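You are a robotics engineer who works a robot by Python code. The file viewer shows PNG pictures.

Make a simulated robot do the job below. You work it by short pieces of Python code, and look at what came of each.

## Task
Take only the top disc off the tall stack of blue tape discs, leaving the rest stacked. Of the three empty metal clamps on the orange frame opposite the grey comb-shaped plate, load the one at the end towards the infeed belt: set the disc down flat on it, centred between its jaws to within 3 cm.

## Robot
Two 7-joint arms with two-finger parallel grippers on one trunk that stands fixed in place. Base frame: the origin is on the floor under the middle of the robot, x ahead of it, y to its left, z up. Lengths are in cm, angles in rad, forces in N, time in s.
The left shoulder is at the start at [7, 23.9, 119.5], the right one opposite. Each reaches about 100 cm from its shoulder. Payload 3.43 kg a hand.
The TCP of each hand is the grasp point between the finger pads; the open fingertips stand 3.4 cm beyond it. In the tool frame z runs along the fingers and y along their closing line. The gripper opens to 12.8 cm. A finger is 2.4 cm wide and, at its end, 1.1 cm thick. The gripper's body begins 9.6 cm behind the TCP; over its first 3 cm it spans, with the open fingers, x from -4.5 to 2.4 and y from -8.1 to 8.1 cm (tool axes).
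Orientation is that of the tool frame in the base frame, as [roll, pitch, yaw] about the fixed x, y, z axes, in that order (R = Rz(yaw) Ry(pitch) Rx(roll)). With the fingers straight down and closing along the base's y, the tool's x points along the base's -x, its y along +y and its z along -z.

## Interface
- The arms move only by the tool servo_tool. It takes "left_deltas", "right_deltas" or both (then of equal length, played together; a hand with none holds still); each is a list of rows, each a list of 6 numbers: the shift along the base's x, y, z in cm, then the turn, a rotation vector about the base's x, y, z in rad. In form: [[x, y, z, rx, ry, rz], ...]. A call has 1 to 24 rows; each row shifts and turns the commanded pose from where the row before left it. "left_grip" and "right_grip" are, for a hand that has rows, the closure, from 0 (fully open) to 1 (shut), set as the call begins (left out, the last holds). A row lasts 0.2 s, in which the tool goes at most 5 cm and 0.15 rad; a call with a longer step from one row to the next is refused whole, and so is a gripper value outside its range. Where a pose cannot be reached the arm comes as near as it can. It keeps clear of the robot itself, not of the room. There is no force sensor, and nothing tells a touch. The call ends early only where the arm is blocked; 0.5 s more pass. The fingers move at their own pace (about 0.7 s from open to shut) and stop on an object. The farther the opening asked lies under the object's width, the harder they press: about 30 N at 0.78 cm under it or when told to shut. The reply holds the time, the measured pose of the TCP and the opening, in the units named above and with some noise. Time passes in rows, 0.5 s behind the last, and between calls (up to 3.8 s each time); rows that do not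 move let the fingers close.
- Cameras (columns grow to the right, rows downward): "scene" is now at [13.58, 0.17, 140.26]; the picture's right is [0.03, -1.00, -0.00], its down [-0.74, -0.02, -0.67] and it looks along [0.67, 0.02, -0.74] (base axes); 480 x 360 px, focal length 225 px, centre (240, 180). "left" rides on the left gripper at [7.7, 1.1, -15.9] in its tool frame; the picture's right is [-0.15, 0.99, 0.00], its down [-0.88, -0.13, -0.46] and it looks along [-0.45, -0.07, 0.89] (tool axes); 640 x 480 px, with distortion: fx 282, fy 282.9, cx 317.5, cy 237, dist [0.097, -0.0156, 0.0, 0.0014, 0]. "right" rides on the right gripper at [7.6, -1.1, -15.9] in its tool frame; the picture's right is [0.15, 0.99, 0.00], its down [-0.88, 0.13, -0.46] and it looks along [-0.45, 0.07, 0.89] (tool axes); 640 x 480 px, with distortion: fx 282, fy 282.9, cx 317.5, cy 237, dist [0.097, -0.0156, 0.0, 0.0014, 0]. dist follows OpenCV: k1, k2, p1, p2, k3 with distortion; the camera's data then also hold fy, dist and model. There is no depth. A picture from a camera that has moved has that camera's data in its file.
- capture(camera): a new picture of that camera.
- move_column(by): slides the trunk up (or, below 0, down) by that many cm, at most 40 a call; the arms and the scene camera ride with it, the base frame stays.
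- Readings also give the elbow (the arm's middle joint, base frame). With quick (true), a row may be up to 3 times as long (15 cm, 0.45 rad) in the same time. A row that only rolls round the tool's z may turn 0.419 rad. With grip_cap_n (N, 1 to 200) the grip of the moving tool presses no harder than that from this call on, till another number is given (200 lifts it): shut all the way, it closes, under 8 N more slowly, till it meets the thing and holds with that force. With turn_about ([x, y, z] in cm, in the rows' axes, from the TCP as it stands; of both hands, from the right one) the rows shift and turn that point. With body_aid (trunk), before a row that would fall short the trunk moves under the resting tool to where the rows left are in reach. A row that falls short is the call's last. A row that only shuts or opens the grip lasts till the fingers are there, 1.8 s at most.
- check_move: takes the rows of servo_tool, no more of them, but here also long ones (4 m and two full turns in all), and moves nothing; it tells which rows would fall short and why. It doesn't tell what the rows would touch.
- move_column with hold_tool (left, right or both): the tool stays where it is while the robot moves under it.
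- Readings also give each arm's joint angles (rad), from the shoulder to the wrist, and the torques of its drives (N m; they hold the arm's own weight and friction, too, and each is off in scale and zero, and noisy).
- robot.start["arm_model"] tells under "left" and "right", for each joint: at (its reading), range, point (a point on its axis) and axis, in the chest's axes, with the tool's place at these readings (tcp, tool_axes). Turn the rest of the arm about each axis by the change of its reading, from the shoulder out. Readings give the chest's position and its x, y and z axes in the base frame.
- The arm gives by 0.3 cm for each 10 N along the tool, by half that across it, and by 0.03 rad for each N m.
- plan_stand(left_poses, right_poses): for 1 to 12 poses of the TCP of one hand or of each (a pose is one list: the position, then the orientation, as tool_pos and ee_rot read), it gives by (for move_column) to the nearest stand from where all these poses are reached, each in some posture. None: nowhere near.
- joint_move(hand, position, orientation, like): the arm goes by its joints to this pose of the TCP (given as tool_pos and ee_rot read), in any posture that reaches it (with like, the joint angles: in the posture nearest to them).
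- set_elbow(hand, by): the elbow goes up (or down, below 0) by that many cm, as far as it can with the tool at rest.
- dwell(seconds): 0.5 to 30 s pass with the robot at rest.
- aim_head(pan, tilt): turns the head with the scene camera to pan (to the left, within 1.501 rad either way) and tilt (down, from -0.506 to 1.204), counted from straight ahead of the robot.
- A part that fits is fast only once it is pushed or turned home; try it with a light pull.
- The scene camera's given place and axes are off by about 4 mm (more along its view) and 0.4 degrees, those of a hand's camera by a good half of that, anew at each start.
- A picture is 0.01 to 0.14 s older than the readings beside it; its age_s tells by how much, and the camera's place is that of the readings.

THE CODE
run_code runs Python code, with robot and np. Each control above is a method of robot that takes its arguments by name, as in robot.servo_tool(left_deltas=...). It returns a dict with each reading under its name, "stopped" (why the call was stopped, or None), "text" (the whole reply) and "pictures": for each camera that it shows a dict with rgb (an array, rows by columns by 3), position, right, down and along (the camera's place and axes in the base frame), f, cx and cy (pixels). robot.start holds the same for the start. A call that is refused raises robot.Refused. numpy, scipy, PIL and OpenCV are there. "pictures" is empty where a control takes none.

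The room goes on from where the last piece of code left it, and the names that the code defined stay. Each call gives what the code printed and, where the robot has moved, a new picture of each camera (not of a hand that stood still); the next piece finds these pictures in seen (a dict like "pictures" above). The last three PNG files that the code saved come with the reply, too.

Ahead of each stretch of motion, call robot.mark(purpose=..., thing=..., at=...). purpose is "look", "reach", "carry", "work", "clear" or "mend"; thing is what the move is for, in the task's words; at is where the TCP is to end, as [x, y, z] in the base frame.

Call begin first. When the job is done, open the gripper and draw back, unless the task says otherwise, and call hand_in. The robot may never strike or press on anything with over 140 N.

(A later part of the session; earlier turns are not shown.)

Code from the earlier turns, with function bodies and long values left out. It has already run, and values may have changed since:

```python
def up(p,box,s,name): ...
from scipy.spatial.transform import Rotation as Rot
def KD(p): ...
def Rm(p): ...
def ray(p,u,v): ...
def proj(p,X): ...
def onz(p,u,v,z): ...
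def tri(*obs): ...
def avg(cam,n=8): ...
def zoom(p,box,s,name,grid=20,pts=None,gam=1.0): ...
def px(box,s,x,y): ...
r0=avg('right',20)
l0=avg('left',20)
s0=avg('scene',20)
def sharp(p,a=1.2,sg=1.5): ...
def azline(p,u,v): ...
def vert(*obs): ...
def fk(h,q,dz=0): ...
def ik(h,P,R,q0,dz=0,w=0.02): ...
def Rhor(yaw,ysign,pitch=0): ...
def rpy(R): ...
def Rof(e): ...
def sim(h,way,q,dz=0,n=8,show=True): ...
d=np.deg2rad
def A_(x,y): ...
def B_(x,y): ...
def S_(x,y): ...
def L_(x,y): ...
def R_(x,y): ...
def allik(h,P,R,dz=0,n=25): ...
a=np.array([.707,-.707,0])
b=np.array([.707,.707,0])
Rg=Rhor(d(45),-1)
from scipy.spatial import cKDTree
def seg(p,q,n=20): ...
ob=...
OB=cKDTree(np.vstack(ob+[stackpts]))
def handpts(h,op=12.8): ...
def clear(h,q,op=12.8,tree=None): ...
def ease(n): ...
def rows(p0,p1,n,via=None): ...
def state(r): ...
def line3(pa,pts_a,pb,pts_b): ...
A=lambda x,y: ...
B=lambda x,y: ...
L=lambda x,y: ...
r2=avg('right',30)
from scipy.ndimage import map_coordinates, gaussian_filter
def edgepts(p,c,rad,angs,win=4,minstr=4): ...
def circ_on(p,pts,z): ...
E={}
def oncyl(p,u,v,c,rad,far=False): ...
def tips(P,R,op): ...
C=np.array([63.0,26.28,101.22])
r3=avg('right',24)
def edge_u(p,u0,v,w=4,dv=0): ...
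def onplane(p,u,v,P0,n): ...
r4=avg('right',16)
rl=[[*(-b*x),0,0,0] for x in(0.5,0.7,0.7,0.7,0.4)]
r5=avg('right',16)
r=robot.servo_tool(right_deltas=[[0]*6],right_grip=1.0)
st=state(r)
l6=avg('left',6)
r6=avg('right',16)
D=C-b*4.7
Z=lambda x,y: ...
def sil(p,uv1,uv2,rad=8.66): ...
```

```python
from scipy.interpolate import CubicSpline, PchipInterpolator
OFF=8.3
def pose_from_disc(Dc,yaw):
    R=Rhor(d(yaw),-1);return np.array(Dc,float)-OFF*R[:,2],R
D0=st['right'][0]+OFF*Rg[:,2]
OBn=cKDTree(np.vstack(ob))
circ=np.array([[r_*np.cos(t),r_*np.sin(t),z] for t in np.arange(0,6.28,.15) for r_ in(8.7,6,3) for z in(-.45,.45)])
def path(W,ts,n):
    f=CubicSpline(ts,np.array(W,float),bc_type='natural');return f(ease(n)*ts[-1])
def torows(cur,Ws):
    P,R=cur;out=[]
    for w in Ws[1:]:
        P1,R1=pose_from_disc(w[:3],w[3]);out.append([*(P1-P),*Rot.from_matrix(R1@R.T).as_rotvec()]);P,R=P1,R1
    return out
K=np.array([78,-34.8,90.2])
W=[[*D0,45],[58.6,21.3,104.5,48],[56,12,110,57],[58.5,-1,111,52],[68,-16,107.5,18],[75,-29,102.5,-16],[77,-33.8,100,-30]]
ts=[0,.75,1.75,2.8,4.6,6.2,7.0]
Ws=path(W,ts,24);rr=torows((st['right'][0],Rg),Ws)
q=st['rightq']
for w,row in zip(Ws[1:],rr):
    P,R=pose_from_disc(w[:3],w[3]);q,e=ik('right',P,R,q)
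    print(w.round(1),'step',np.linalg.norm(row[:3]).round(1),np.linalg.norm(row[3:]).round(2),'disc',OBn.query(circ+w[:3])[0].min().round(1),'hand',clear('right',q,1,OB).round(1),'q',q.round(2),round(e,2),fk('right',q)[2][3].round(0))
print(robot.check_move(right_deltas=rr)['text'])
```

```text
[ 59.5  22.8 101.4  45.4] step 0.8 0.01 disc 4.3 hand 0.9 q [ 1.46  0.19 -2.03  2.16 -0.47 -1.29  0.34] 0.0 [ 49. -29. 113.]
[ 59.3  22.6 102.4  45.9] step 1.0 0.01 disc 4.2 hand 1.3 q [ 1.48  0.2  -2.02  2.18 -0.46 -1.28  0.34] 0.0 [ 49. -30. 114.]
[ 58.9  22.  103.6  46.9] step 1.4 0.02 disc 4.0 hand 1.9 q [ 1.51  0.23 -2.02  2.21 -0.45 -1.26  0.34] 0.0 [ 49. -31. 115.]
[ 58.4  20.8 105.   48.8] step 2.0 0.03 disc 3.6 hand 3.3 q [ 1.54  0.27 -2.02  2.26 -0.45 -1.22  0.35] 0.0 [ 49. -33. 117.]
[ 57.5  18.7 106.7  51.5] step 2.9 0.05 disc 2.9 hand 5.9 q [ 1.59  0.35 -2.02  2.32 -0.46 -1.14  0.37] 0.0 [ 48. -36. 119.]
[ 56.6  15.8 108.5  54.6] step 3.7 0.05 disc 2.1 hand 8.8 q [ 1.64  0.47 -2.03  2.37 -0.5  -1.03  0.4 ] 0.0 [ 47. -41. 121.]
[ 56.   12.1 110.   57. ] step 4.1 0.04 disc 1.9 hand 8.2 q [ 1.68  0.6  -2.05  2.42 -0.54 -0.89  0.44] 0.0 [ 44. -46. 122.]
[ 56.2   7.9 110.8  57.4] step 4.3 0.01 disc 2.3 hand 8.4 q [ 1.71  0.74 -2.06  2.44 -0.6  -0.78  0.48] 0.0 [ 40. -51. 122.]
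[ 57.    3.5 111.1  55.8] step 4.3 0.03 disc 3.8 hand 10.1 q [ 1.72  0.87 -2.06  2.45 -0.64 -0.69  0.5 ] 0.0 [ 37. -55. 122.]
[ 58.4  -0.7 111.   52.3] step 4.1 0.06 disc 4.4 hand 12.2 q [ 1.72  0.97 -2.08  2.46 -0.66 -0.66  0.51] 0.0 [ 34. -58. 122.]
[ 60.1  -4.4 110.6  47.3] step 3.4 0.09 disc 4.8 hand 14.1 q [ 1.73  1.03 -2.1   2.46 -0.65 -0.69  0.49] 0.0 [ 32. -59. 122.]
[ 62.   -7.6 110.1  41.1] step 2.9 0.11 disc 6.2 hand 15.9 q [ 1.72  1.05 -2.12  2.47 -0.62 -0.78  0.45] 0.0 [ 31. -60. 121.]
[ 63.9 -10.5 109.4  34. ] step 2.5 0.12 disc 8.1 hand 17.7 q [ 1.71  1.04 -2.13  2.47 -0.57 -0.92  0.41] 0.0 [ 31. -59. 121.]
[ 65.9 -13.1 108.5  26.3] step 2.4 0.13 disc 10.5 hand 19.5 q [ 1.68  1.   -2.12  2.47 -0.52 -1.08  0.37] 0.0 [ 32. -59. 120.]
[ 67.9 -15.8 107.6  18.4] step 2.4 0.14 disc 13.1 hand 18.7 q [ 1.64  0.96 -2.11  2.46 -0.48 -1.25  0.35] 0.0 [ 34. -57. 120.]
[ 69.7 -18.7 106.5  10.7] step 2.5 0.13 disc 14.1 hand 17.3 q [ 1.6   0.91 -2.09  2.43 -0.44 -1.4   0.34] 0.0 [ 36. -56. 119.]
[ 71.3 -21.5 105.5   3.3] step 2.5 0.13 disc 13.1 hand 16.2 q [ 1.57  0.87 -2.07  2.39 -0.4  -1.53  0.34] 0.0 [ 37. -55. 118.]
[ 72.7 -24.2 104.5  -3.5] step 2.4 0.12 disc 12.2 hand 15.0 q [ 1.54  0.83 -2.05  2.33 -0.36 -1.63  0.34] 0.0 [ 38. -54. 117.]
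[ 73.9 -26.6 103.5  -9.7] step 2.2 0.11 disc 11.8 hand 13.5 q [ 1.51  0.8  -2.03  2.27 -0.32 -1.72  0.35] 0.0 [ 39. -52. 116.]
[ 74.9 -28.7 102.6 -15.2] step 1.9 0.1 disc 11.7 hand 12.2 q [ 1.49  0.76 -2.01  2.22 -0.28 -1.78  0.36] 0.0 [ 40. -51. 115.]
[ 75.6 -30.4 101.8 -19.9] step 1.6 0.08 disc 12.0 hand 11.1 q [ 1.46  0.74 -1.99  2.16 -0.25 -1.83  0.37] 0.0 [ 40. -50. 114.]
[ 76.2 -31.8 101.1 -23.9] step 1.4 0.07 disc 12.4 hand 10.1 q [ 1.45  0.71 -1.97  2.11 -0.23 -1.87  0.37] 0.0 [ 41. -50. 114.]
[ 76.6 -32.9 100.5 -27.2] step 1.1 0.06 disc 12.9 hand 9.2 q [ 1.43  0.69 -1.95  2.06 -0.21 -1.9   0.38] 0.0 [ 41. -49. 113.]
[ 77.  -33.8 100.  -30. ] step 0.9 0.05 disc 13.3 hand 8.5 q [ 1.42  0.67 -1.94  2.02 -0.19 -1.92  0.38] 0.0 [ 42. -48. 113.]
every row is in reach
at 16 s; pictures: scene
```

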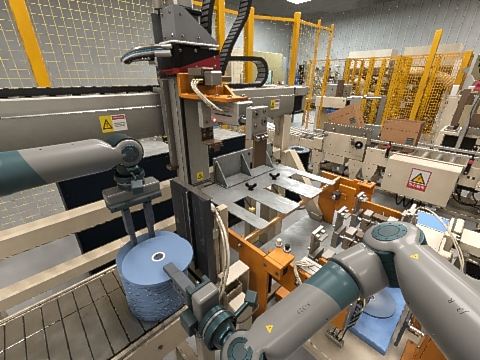

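```python
W=[[*D0,45],[58.2,21.8,105,48.5],[53.8,13,110.5,62],[54.6,0,111.3,62],[66,-16,108,25],[75,-29,102.7,-14],[77,-33.8,100,-30]]
ts=[0,.85,1.9,3.0,5.0,6.8,7.6]
Ws=path(W,ts,24);rr=torows((st['right'][0],Rg),Ws)
q=st['rightq']
for w,row in zip(Ws[1:],rr):
    P,R=pose_from_disc(w[:3],w[3]);q,e=ik('right',P,R,q)
    print(w.round(1),'step',np.linalg.norm(row[:3]).round(1),np.linalg.norm(row[3:]).round(3),'disc',OBn.query(circ+w[:3])[0].min().round(1),'hand',clear('right',q,1,OB).round(1),'q',q.round(2),round(e,2),fk('right',q)[2][3].round(0))
PL3=np.array([64,38,116.])
rl=rows(st['left'],(PL3,st['left'][1]),8,via=st['left'][0]+b*3+[0,0,7])+[[0]*6]*16
print(np.round(rl[:8],2))
print(robot.check_move(right_deltas=rr,left_deltas=rl)['text'])
```

```text
[ 59.5  23.  101.5  45.3] step 0.9 0.005 disc 4.4 hand 0.8 q [ 1.46  0.18 -2.03  2.16 -0.47 -1.29  0.34] 0.0 [ 49. -29. 113.]
[ 59.2  22.9 102.6  45.8] step 1.1 0.009 disc 4.5 hand 1.0 q [ 1.48  0.19 -2.02  2.18 -0.45 -1.28  0.34] 0.0 [ 49. -29. 114.]
[ 58.8  22.5 103.8  46.9] step 1.4 0.019 disc 4.5 hand 1.6 q [ 1.51  0.21 -2.01  2.21 -0.44 -1.27  0.34] 0.0 [ 49. -30. 115.]
[ 58.   21.5 105.4  49.2] step 2.0 0.04 disc 4.4 hand 3.1 q [ 1.55  0.26 -2.01  2.26 -0.43 -1.22  0.35] 0.0 [ 49. -32. 117.]
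[ 56.7  19.6 107.2  53. ] step 3.0 0.067 disc 4.0 hand 6.0 q [ 1.6   0.34 -2.02  2.32 -0.46 -1.12  0.37] 0.0 [ 48. -36. 119.]
[ 55.1  16.8 109.   57.7] step 3.8 0.082 disc 3.8 hand 9.6 q [ 1.65  0.47 -2.03  2.38 -0.51 -0.98  0.41] 0.0 [ 47. -41. 121.]
[ 53.8  13.1 110.5  61.9] step 4.3 0.074 disc 4.1 hand 10.0 q [ 1.68  0.62 -2.03  2.42 -0.58 -0.79  0.47] 0.0 [ 44. -46. 122.]
[ 53.3   8.8 111.3  64.2] step 4.5 0.041 disc 4.8 hand 10.3 q [ 1.69  0.78 -2.02  2.44 -0.67 -0.62  0.53] 0.0 [ 39. -52. 122.]
[ 53.6   4.3 111.5  64.3] step 4.6 0.0 disc 5.5 hand 11.5 q [ 1.67  0.93 -1.98  2.44 -0.77 -0.47  0.6 ] 0.0 [ 35. -57. 121.]
[ 5.460e+01 -1.000e-01  1.113e+02  6.190e+01] step 4.3 0.041 disc 5.6 hand 13.6 q [ 1.64  1.06 -1.95  2.43 -0.84 -0.39  0.66] 0.0 [ 31. -60. 120.]
[ 56.3  -4.  110.9  57.3] step 3.7 0.081 disc 6.0 hand 15.7 q [ 1.63  1.14 -1.96  2.43 -0.85 -0.39  0.65] 0.0 [ 28. -62. 119.]
[ 58.4  -7.4 110.4  50.8] step 3.2 0.113 disc 6.8 hand 17.2 q [ 1.65  1.18 -2.    2.44 -0.79 -0.47  0.58] 0.0 [ 26. -62. 120.]
[ 60.8 -10.3 109.7  43. ] step 2.8 0.136 disc 8.3 hand 18.7 q [ 1.66  1.18 -2.05  2.46 -0.69 -0.62  0.48] 0.0 [ 26. -62. 120.]
[ 63.3 -13.1 108.9  34.4] step 2.6 0.15 disc 10.4 hand 20.3 q [ 1.65  1.15 -2.07  2.47 -0.61 -0.8   0.41] 0.0 [ 27. -62. 119.]
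[ 65.8 -15.8 108.1  25.6] step 2.6 0.153 disc 13.0 hand 19.8 q [ 1.62  1.09 -2.07  2.47 -0.55 -1.    0.36] 0.0 [ 29. -61. 119.]
[ 68.1 -18.5 107.1  17.1] step 2.6 0.148 disc 14.5 hand 18.4 q [ 1.59  1.03 -2.06  2.45 -0.5  -1.19  0.33] 0.0 [ 31. -59. 118.]
[ 70.2 -21.2 106.1   9.1] step 2.6 0.14 disc 13.7 hand 16.9 q [ 1.55  0.97 -2.04  2.41 -0.45 -1.35  0.32] 0.0 [ 33. -58. 117.]
[ 72.  -23.8 105.1   1.6] step 2.5 0.131 disc 12.7 hand 15.4 q [ 1.52  0.92 -2.02  2.36 -0.41 -1.49  0.31] 0.0 [ 35. -56. 117.]
[ 73.5 -26.2 104.1  -5.3] step 2.3 0.121 disc 12.1 hand 13.9 q [ 1.49  0.86 -1.99  2.31 -0.37 -1.61  0.32] 0.0 [ 37. -55. 116.]
[ 74.6 -28.2 103.1 -11.6] step 2.0 0.11 disc 11.9 hand 12.5 q [ 1.46  0.82 -1.97  2.24 -0.33 -1.7   0.32] 0.0 [ 38. -53. 115.]
[ 75.5 -30.  102.2 -17.3] step 1.7 0.098 disc 12.1 hand 11.3 q [ 1.44  0.78 -1.95  2.18 -0.29 -1.78  0.33] 0.0 [ 39. -52. 114.]
[ 76.1 -31.5 101.3 -22.2] step 1.5 0.086 disc 12.4 hand 10.3 q [ 1.42  0.74 -1.93  2.12 -0.26 -1.84  0.33] 0.0 [ 40. -51. 113.]
[ 76.6 -32.8 100.6 -26.5] step 1.2 0.074 disc 12.8 hand 9.3 q [ 1.4   0.71 -1.91  2.07 -0.24 -1.88  0.34] 0.0 [ 41. -49. 112.]
[ 77.  -33.8 100.  -30. ] step 1.0 0.061 disc 13.3 hand 8.5 q [ 1.38  0.68 -1.89  2.02 -0.22 -1.92  0.35] 0.0 [ 41. -49. 112.]
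[[ 0.31  0.38  1.16  0.    0.    0.  ]
 [ 0.27  0.64  1.6   0.    0.    0.  ]
 [ 0.07  0.91  1.85  0.    0.    0.  ]
 [-0.24  1.16  1.91  0.    0.    0.  ]
 [-0.56  1.34  1.82  0.    0.    0.  ]
 [-0.81  1.4   1.6   0.    0.    0.  ]
 [-0.89  1.29  1.28  0.    0.    0.  ]
 [-0.74  0.97  0.87  0.    0.    0.  ]]
every row is in reach
at 16 s; pictures: scene
```

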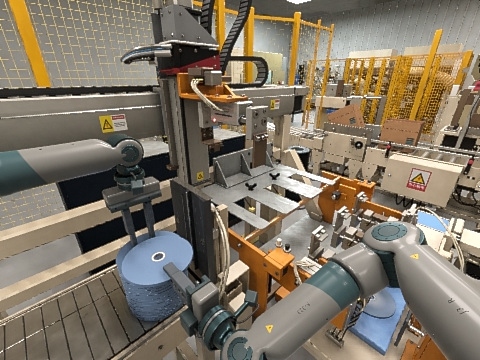

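```python
P1,R1=pose_from_disc([58.2,21.8,105],48.5)
rr=rows((st['right'][0],Rg),(P1,R1),6,via=st['right'][0]+[-.2,-.2,2.6])
rl=rows(st['left'],(PL3,st['left'][1]),6,via=st['left'][0]+b*3+[0,0,7])
robot.mark(purpose='carry',thing='top blue tape disc',at=P1.round(1).tolist())
r=robot.servo_tool(right_deltas=rr,left_deltas=rl);print(r['text'])
st=state(r)
l7=avg('left',6);r7=avg('right',16);s7=avg('scene',8)
zoom(r7,(240,50,440,310),5,'a.png',10,gam=.7)
```

```text
time: 17.7
left_tool_pos: [64.17, 38.05, 115.99]
left_ee_rot: [3.14, -0.002, -2.359]
left_opening: 3.98
left_joint angles: [1.997, 0.853, -1.705, 1.461, 1.827, -1.789, 1.398]
left_joint torques: [25.75, -6.37, 8.93, -2.38, 0.09, 0.11, 0.14]
left_elbow: [35.14, 54.13, 131.86]
right_tool_pos: [52.69, 15.48, 104.91]
right_ee_rot: [-1.573, 0.0, -0.724]
right_opening: 0.86
right_joint angles: [1.545, 0.239, -2.023, 2.258, -0.44, -1.253, 0.346]
right_joint torques: [17.03, -1.48, 12.3, 1.18, -1.64, -0.45, -0.24]
right_elbow: [49.41, -31.39, 117.15]
left joints allow a turn about the tool's z of: [4.363, -1.571]
right joints allow a turn about the tool's z of: [4.363, -4.014]
trunk travel left (down, up): [-67.5, 26.5]
chest position: [0.55, 0.11, 119.61]
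chest axes: [[1.0, -0.0001, -0.0047], [0.0001, 1.0, -0.0013], [0.0047, 0.0013, 1.0]]
head pan, tilt: [0.03, 0.421]
at 18 s; pictures: scene, right, left, a.png
```

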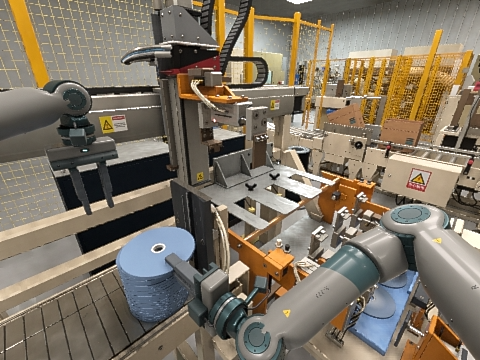

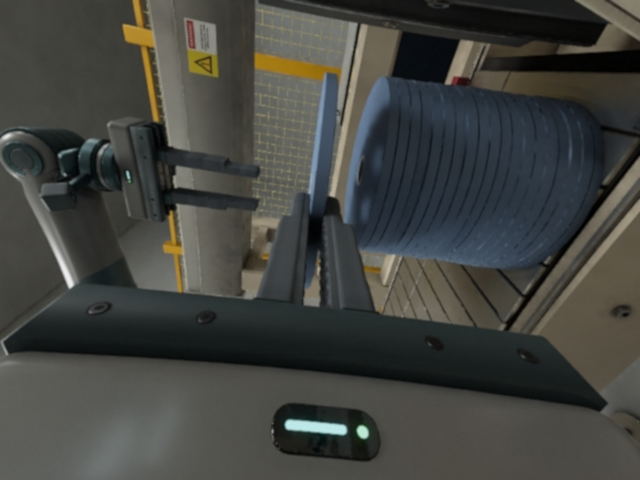

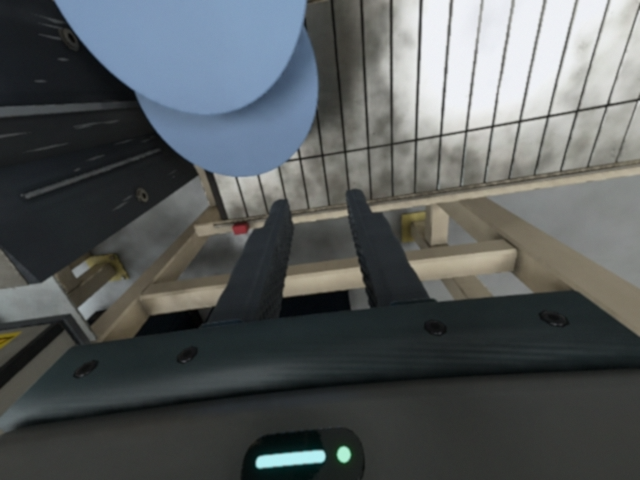

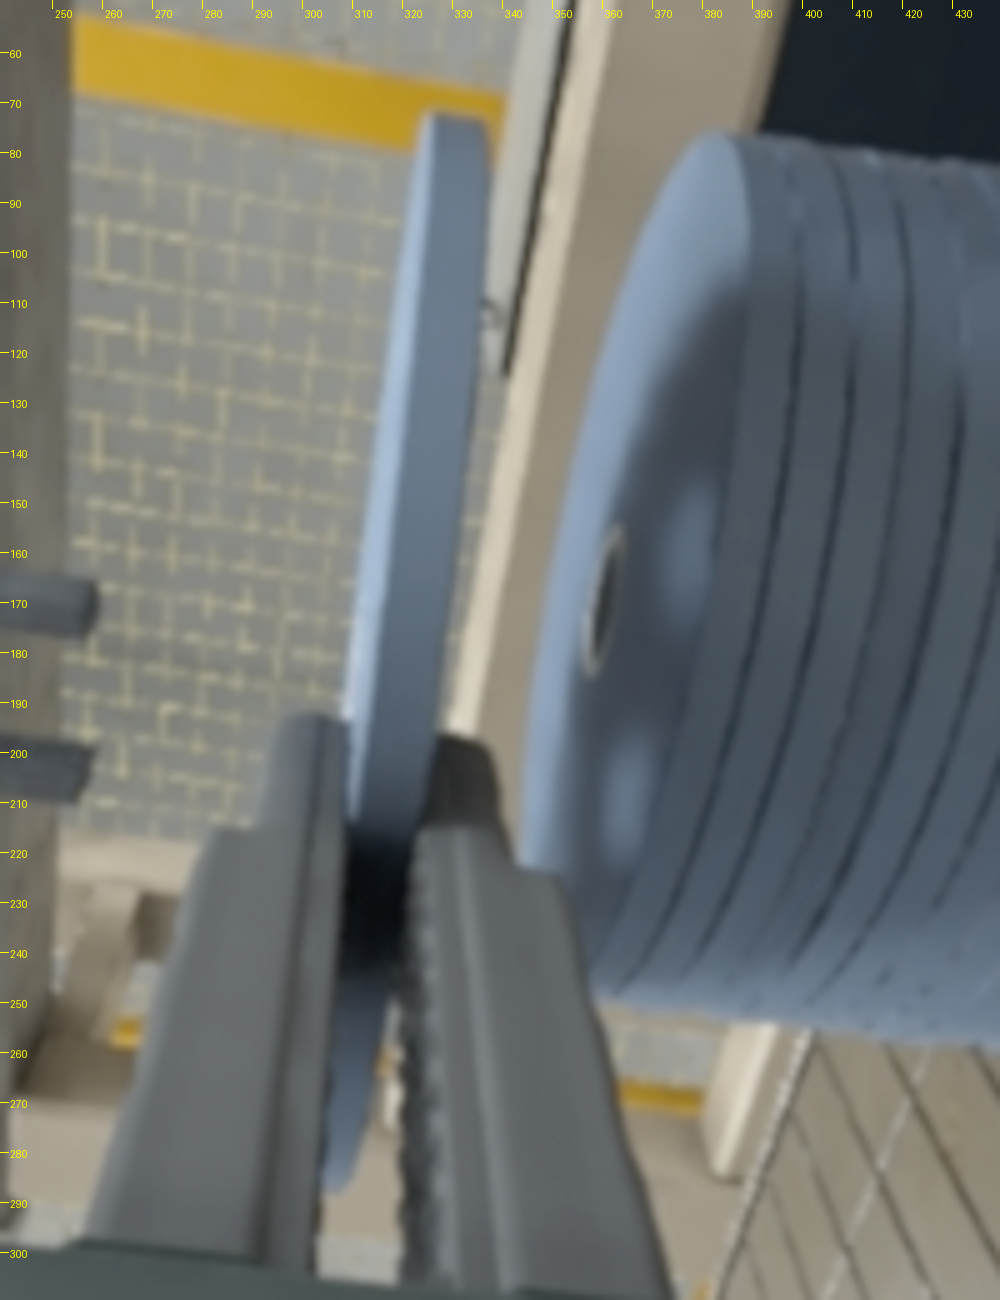

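```python
W=[[58.2,21.8,105,48.5],[56.2,18.9,108,54.5],[53.6,13,110.6,62],[54.4,0,111.3,62],[66,-16,108,25],[75,-29,102.7,-14],[77,-33.8,100,-30]]
ts=[0,.55,1.2,2.3,4.3,6.1,6.9]
Ws=path(W,ts,24);rr=torows((P1,R1),Ws)
print([ (np.linalg.norm(x[:3]).round(1),np.linalg.norm(x[3:]).round(3)) for x in rr])
mind=min(OBn.query(circ+w[:3])[0].min() for w in Ws);print(mind)
ck=robot.check_move(right_deltas=rr)['text'];print(ck)
if mind>3.5 and 'every row is in reach' in ck:
    robot.mark(purpose='carry',thing='top blue tape disc',at=pose_from_disc(W[-1][:3],-30)[0].round(1).tolist())
    r=robot.servo_tool(right_deltas=rr);print(r['text'],pose_from_disc(W[-1][:3],-30)[0])
    st=state(r)
    l8=avg('left',6);r8=avg('right',24);s8=avg('scene',12)
    zoom(r8,(280,30,540,310),4.5,'a.png',10)
    zoom(s8,(260,180,420,330),7,'b.png',10)
```

```text
[(np.float64(1.3), np.float64(0.029)), (np.float64(1.6), np.float64(0.036)), (np.float64(2.1), np.float64(0.045)), (np.float64(2.6), np.float64(0.054)), (np.float64(3.2), np.float64(0.055)), (np.float64(3.6), np.float64(0.04)), (np.float64(3.9), np.float64(0.016)), (np.float64(4.0), np.float64(0.012)), (np.float64(3.7), np.float64(0.043)), (np.float64(3.3), np.float64(0.075)), (np.float64(2.9), np.float64(0.102)), (np.float64(2.6), np.float64(0.123)), (np.float64(2.4), np.float64(0.136)), (np.float64(2.4), np.float64(0.141)), (np.float64(2.4), np.float64(0.139)), (np.float64(2.4), np.float64(0.133)), (np.float64(2.4), np.float64(0.126)), (np.float64(2.2), np.float64(0.118)), (np.float64(2.0), np.float64(0.109)), (np.float64(1.8), np.float64(0.099)), (np.float64(1.5), np.float64(0.089)), (np.float64(1.3), np.float64(0.078)), (np.float64(1.1), np.float64(0.067)), (np.float64(0.9), np.float64(0.056))]
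3.9124620185159804
every row is in reach
time: 23.0
left_tool_pos: [64.09, 37.89, 116.0]
left_ee_rot: [3.14, -0.002, -2.359]
left_opening: 3.98
left_joint angles: [2.005, 0.852, -1.707, 1.456, 1.831, -1.792, 1.396]
left_joint torques: [24.13, -5.97, 8.17, -2.67, -0.1, 0.24, 0.21]
left_elbow: [35.13, 54.07, 131.99]
right_tool_pos: [69.94, -29.73, 100.02]
right_ee_rot: [-1.571, 0.005, -2.088]
right_opening: 0.85
right_joint angles: [1.419, 0.681, -1.934, 2.035, -0.195, -1.93, 0.38]
right_joint torques: [17.73, 0.82, 11.69, 0.3, -1.54, -0.55, -0.25]
right_elbow: [41.73, -48.33, 112.83]
right joints allow a turn about the tool's z of: [4.014, -3.84]
trunk travel left (down, up): [-67.5, 26.5]
chest position: [0.64, 0.07, 119.17]
chest axes: [[1.0, -0.0001, -0.0047], [0.0, 1.0, -0.0004], [0.0047, 0.0004, 1.0]]
head pan, tilt: [0.03, 0.421] [ 69.81198915 -29.65       100.        ]
at 23 s; pictures: scene, right, a.png, b.png
```

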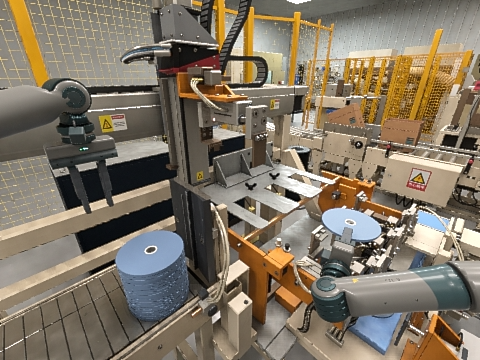

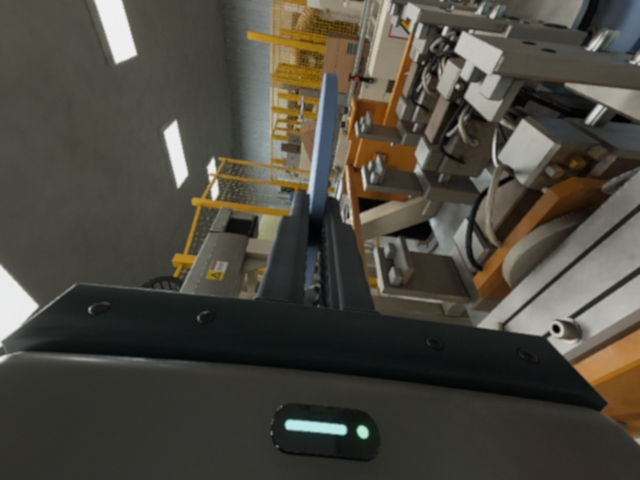

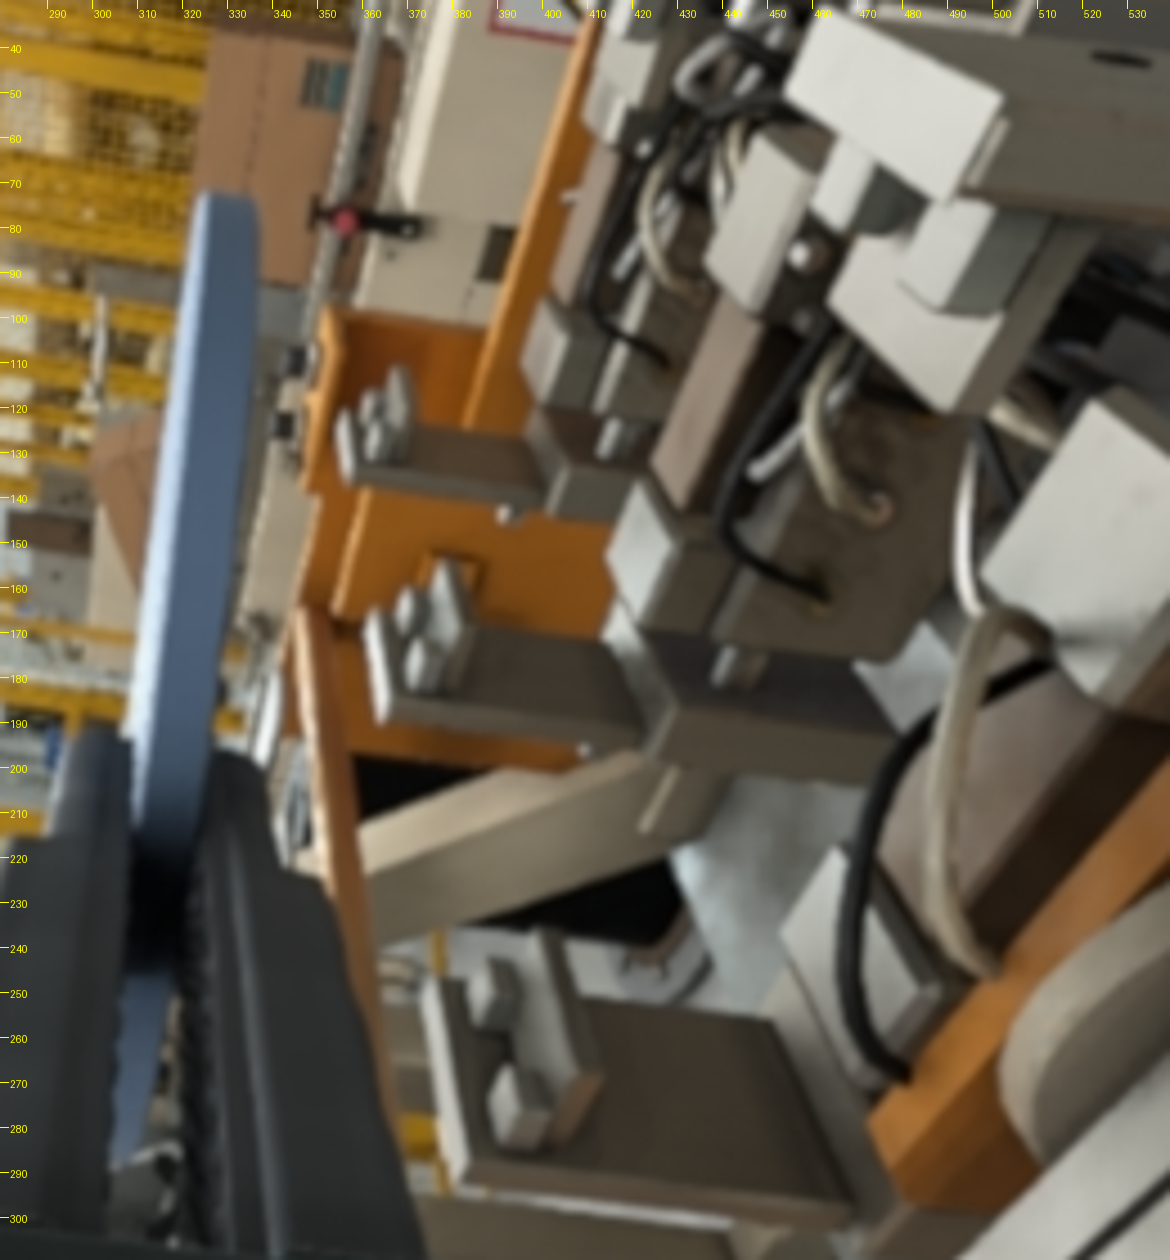

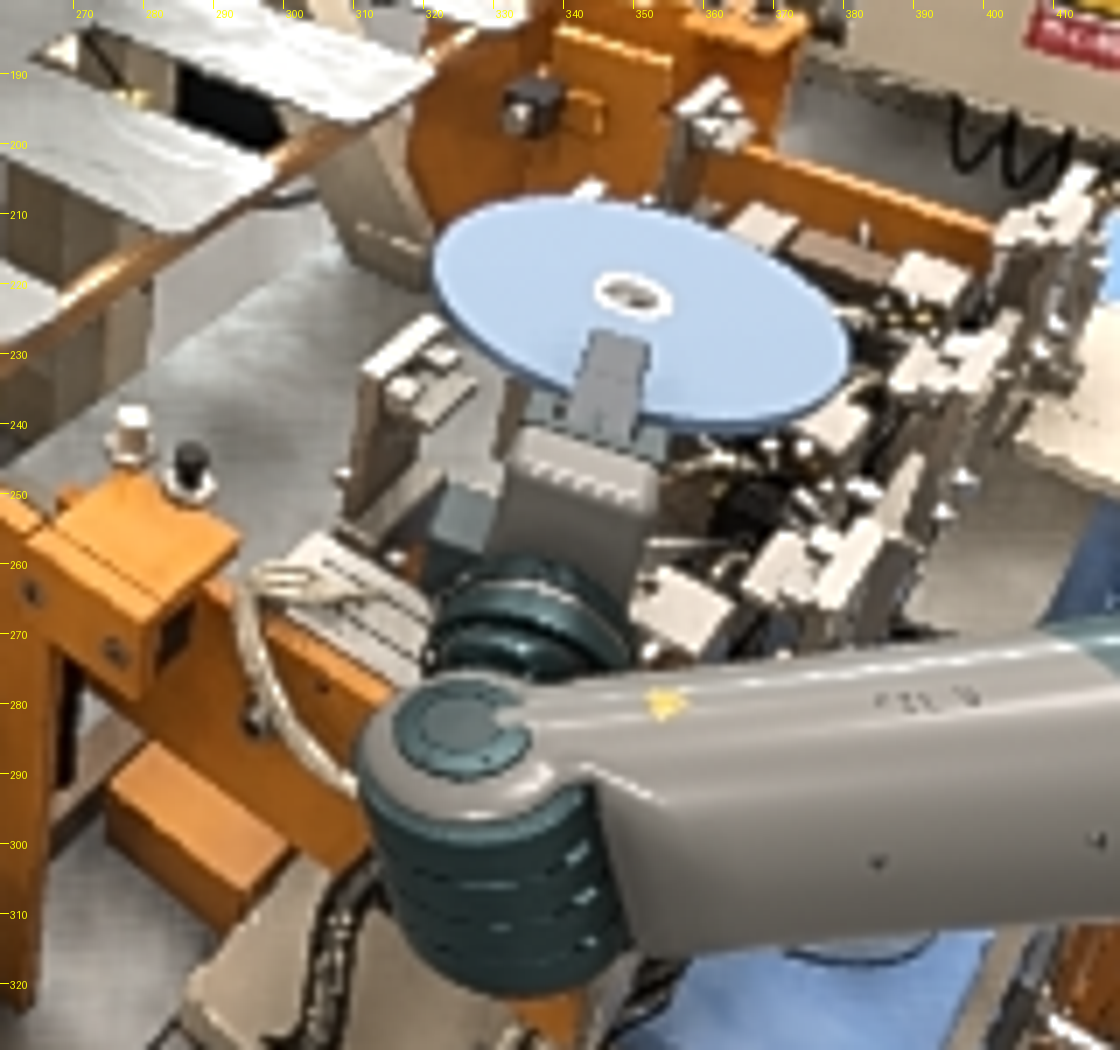

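```python
zoom(r8,(440,20,530,135),11,'a.png',10)
zoom(r8,(360,225,430,305),14,'b.png',10,gam=.8)
```

```text
at 23 s; pictures: a.png, b.png
```

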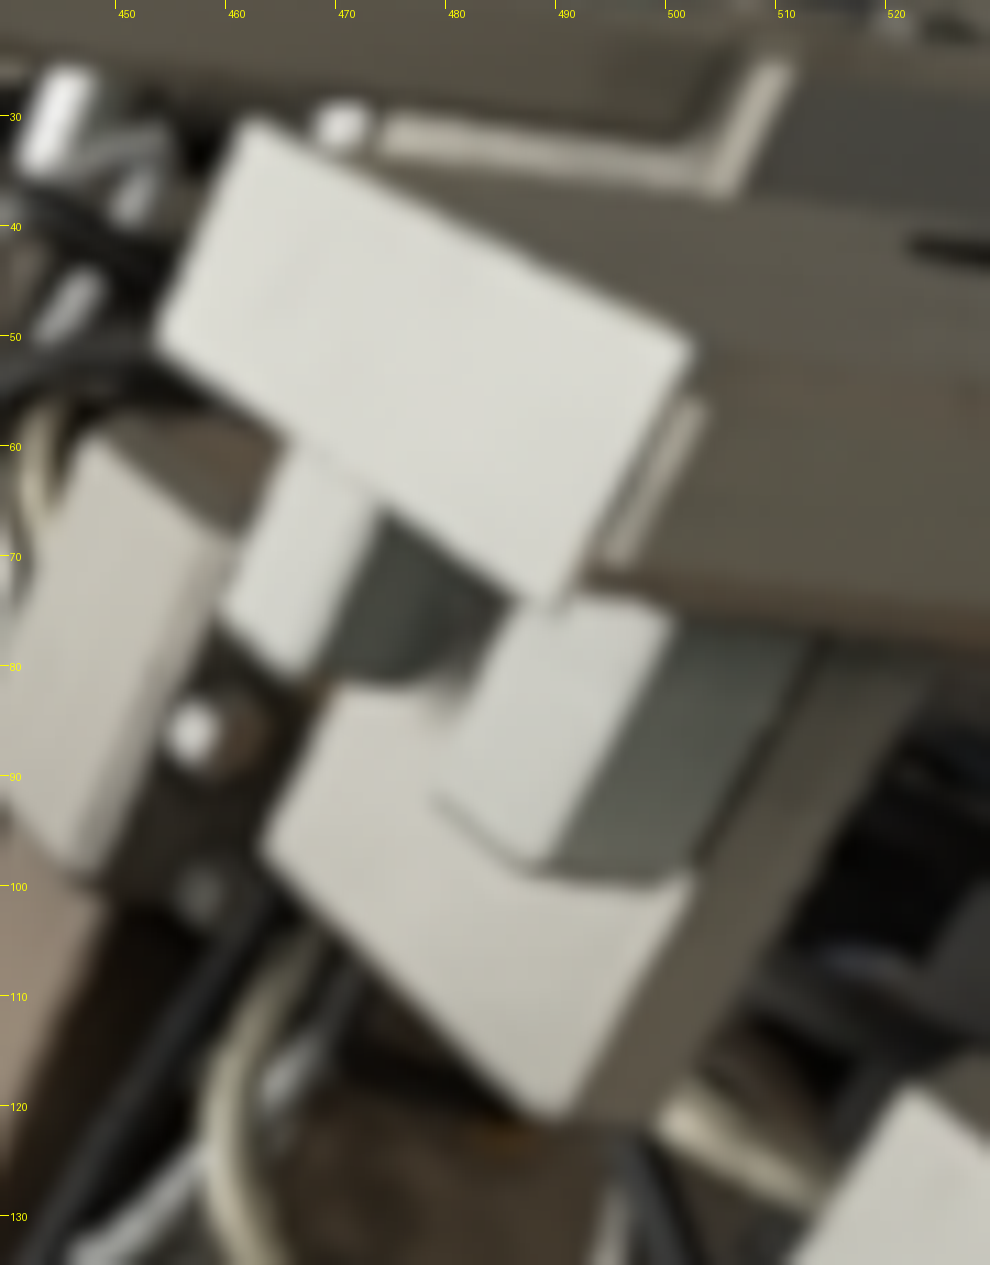

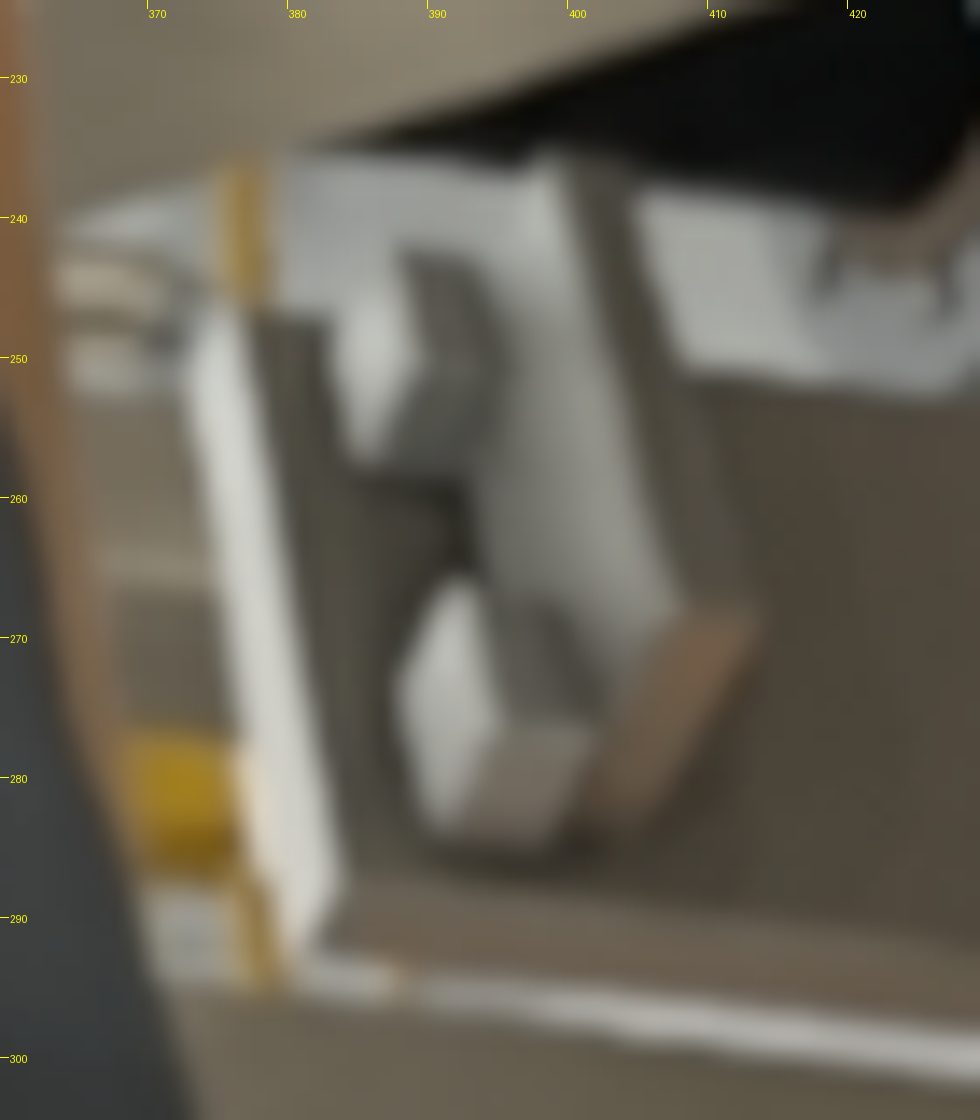

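```python
N=lambda x,y:(r8,*px((440,20),11,x,y));F=lambda x,y:(r8,*px((360,225),14,x,y));T=lambda x,y:(r0,*px((215,125),9,x,y))
obs={'n bar of':(N(248,115),T(96,408)),'n bar oi':(N(698,345),T(348,198)),'n bar ii':(N(550,618),T(386,246)),'n bar if':(N(152,345),T(138,454)),
'n lip f':(N(257,850),T(285,510)),'n lip i':(N(555,1125),T(460,365)),
'n blk1 f':(N(218,610),T(220,476)),'n blk1 i':(N(297,686),T(262,442)),'n blk2 f':(N(432,795),T(360,358)),'n blk2 i':(N(535,875),T(402,325)),
'f lip f':(F(548,150),T(735,1020)),'f lip i':(F(688,607),T(906,902)),
'f blk1 f':(F(392,250),T(760,1082)),'f blk1 i':(F(422,368),T(803,1048)),'f blk2 f':(F(470,570),T(895,992)),'f blk2 i':(F(505,725),T(942,956)),
'f bar if':(F(232,308),T(770,1160)),'f bar ii':(F(346,885),T(1003,1002)),'f bar oi':(F(298,960),T(1031,1041)),'f bar of':(F(185,378),T(800,1194))}
Xs={}
for k,o in obs.items():
    X,e=tri(*o);Xs[k]=X;print(k,X.round(2),e[0],'a',round((X-K)@a,2),'b',round((X-K)@b,2))
for g in('lip','blk','bar'):
    print(g,np.mean([X for k,X in Xs.items() if g in k],0).round(2))
print(r8['position'],st['right'][0])
```

```text
n bar of [ 72.38 -45.43  91.44] 0.08 a 3.54 b -11.49
n bar oi [ 67.64 -40.65  91.36] 0.12 a -3.19 b -11.46
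n bar ii [ 68.42 -39.84  91.4 ] 0.17 a -3.21 b -10.34
n bar if [ 73.19 -44.58  91.47] 0.12 a 3.51 b -10.32
n lip f [ 74.44 -42.08  89.63] 0.08 a 2.62 b -7.66
n lip i [ 70.95 -38.59  89.42] 0.16 a -2.31 b -7.67
n blk1 f [ 73.65 -43.2   90.54] 0.1 a 2.86 b -9.01
n blk1 i [ 72.93 -42.36  90.28] 0.17 a 1.76 b -8.93
n blk2 f [ 70.86 -40.43  90.48] 0.17 a -1.07 b -9.02
n blk2 i [ 70.16 -39.64  90.21] 0.2 a -2.12 b -8.96
f lip f [ 84.97 -31.43  89.64] 0.02 a 2.54 b 7.31
f lip i [ 81.46 -27.88  89.48] 0.03 a -2.45 b 7.34
f blk1 f [ 86.05 -30.58  90.5 ] 0.1 a 2.71 b 8.68
f blk1 i [ 85.04 -29.63  90.46] 0.16 a 1.33 b 8.63
f blk2 f [ 83.26 -27.89  90.51] 0.01 a -1.16 b 8.61
f blk2 i [ 82.22 -26.87  90.48] 0.1 a -2.62 b 8.59
f bar if [ 87.57 -30.04  91.4 ] 0.17 a 3.4 b 10.13
f bar ii [ 82.71 -25.44  91.4 ] 0.06 a -3.29 b 9.94
f bar oi [ 83.57 -24.7   91.45] 0.03 a -3.21 b 11.08
f bar of [ 88.27 -29.31  91.57] 0.1 a 3.38 b 11.14
lip [ 77.95 -34.99  89.55]
blk [ 78.02 -35.07  90.43]
bar [ 77.97 -35.    91.44]
[ 52.39 -28.41 101.22] [ 69.94 -29.73 100.02]
at 23 s; pictures: none, as the robot has not moved
```

```python
def edge_v(p,u,v0,w=4,du=1.5):
    g=p['rgb'].astype(float);s=np.arange(v0-w,v0+w,.05);out=[]
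    for uu in np.linspace(u-du,u+du,5):
        pr=np.stack([map_coordinates(g[...,k],[s+(uu-u)*.1,np.full_like(s,uu)],order=3) for k in range(3)],1)
        gr=np.linalg.norm(np.gradient(pr,axis=0),axis=1);out.append(s[gr.argmax()])
    return np.mean(out)
def az(p,u,v):
    o,dd=ray(p,u,v);return o[:2],np.arctan2(dd[1],dd[0])
ob_=[]
for p,e1,e2 in[(r2,(339,76.5),(319,224.5)),(r3,(332,75),(308,256.5))]:
    for sgn,e in((1,e1),(-1,e2)):
        v=edge_v(p,*e);o,t=az(p,e[0],v);ob_.append((o,t,sgn));print(e,round(v,2))
A_=np.array([[-np.sin(t),np.cos(t),-s] for o,t,s in ob_]);B_=np.array([o@[-np.sin(t),np.cos(t)] for o,t,s in ob_])
x=np.linalg.lstsq(A_,B_,rcond=None)[0];print('stack',x,A_@x-B_)
def disc_cam(p,rad):
    v1=edge_v(p,330.5,73);v2=edge_v(p,307,287.5,du=.7)
    return sil(p,(330.5,v1),(307,v2),rad),v1,v2
for rad in(8.6,8.7,8.75):
    c,v1,v2=disc_cam(r8,rad);e=c-st['right'][0][:2];Rr=st['right'][1]
    print(rad,c.round(2),round(v1,2),round(v2,2),'fwd',(e@Rr[:2,2]).round(2),'right',(e@Rr[:2,0]).round(2))
print(disc_cam(r7,8.7),disc_cam(r6,8.7))
for w in[(812,128),(950,340),(1075,535)]:
    X=onz(r0,*px((170,90),5.5,*w),83.7);print('orange outer',((X-K)@a).round(2),((X-K)@b).round(2))
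print('screw',tri((r8,556,326),(r0,333.7,164)))
print('bracket',tri((r0,178,31),(s0,399,213)),tri((r0,152,68),(s0,412,199),(l0,12,231)))
print('cabinet',tri((r0,154,68),(s0,430,210)))
```

```text
(339, 76.5) 76.27
(319, 224.5) 224.59
(332, 75) 74.73
(308, 256.5) 257.14
stack [62.99491574 25.61600112  8.47697576] [ 0.01520791 -0.00010319 -0.0152045   0.00010659]
8.6 [ 76.95 -33.75] 72.76 288.87 fwd 8.08 right 0.03
8.7 [ 77.23 -33.81] 72.76 288.87 fwd 8.36 right -0.06
8.75 [ 77.37 -33.85] 72.76 288.87 fwd 8.5 right -0.1
(array([58.47054052, 21.80305906]), np.float64(72.4399999999998), np.float64(288.28000000000105)) (array([59.61165295, 22.57541122]), np.float64(72.57999999999981), np.float64(291.4500000000018))
orange outer -14.89 -8.84
orange outer -14.82 -0.27
orange outer -14.63 8.64
screw (array([ 69.72667195, -25.80584418,  85.04698474]), [0.08, 0.08])
bracket (array([ 54.47589559, -53.07768529,  79.86957041]), [3.33, 3.33]) (array([ 61.56216462, -59.7749835 ,  77.60431398]), [3.42, 1.8, 1.69])
cabinet (array([ 59.09233179, -62.9976512 ,  76.42485467]), [0.25, 0.25])
at 23 s; pictures: none, as the robot has not moved
```

```python
Kc=np.array([77.98,-35.02])
sh=Kc-np.array([77.3,-33.83])
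Ph=st['right'][0]+[sh[0],sh[1],0];Ph[2]=91.5
Rcmd=Rhor(d(-30),-1)
rr=rows((st['right'][0],Rcmd),(Ph,Rcmd),7,via=Ph+[0,0,5])
ck=robot.check_move(right_deltas=rr)['text'];print(ck)
print(robot.check_move(right_deltas=rr+[[0,0,-1.5,0,0,0],[*(-Rcmd[:,2]*7),0,0,0],[*(-Rcmd[:,2]*3+[0,0,10]),0,0,0]])['text'])
if 'every row is in reach' in ck:
    robot.mark(purpose='carry',thing='top blue tape disc (onto the end clamp)',at=[round(Ph[0],1),round(Ph[1],1),90.0])
    r=robot.servo_tool(right_deltas=rr);print(r['text'],Ph)
    st=state(r)
    r9=avg('right',30);s9=avg('scene',12)
    zoom(r9,(290,30,420,140),9,'a.png',10)
    zoom(r9,(270,180,400,310),9,'b.png',10,gam=.7)
    zoom(s9,(290,200,410,310),9,'c.png',10)
```

```text
every row is in reach
every row is in reach
time: 24.9
left_tool_pos: [64.07, 37.9, 116.0]
left_ee_rot: [3.14, -0.002, -2.359]
left_opening: 3.98
left_joint angles: [2.005, 0.852, -1.707, 1.456, 1.831, -1.792, 1.396]
left_joint torques: [24.21, -7.04, 8.49, -3.48, -0.07, 0.21, 0.12]
left_elbow: [35.13, 54.07, 131.99]
right_tool_pos: [70.51, -30.77, 91.41]
right_ee_rot: [-1.574, -0.005, -2.089]
right_opening: 0.85
right_joint angles: [1.295, 0.649, -1.995, 1.881, -0.278, -1.866, 0.492]
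right_joint torques: [17.95, 1.48, 10.78, 0.65, -1.44, -0.62, -0.18]
right_elbow: [41.18, -47.53, 108.27]
right joints allow a turn about the tool's z of: [3.84, -4.014]
trunk travel left (down, up): [-67.5, 26.5]
chest position: [0.62, 0.07, 119.15]
chest axes: [[1.0, 0.0, -0.0045], [0.0, 1.0, -0.0004], [0.0045, 0.0004, 1.0]]
head pan, tilt: [0.03, 0.421] [ 70.62 -30.92  91.5 ]
at 25 s; pictures: scene, right, a.png, b.png, c.png
```

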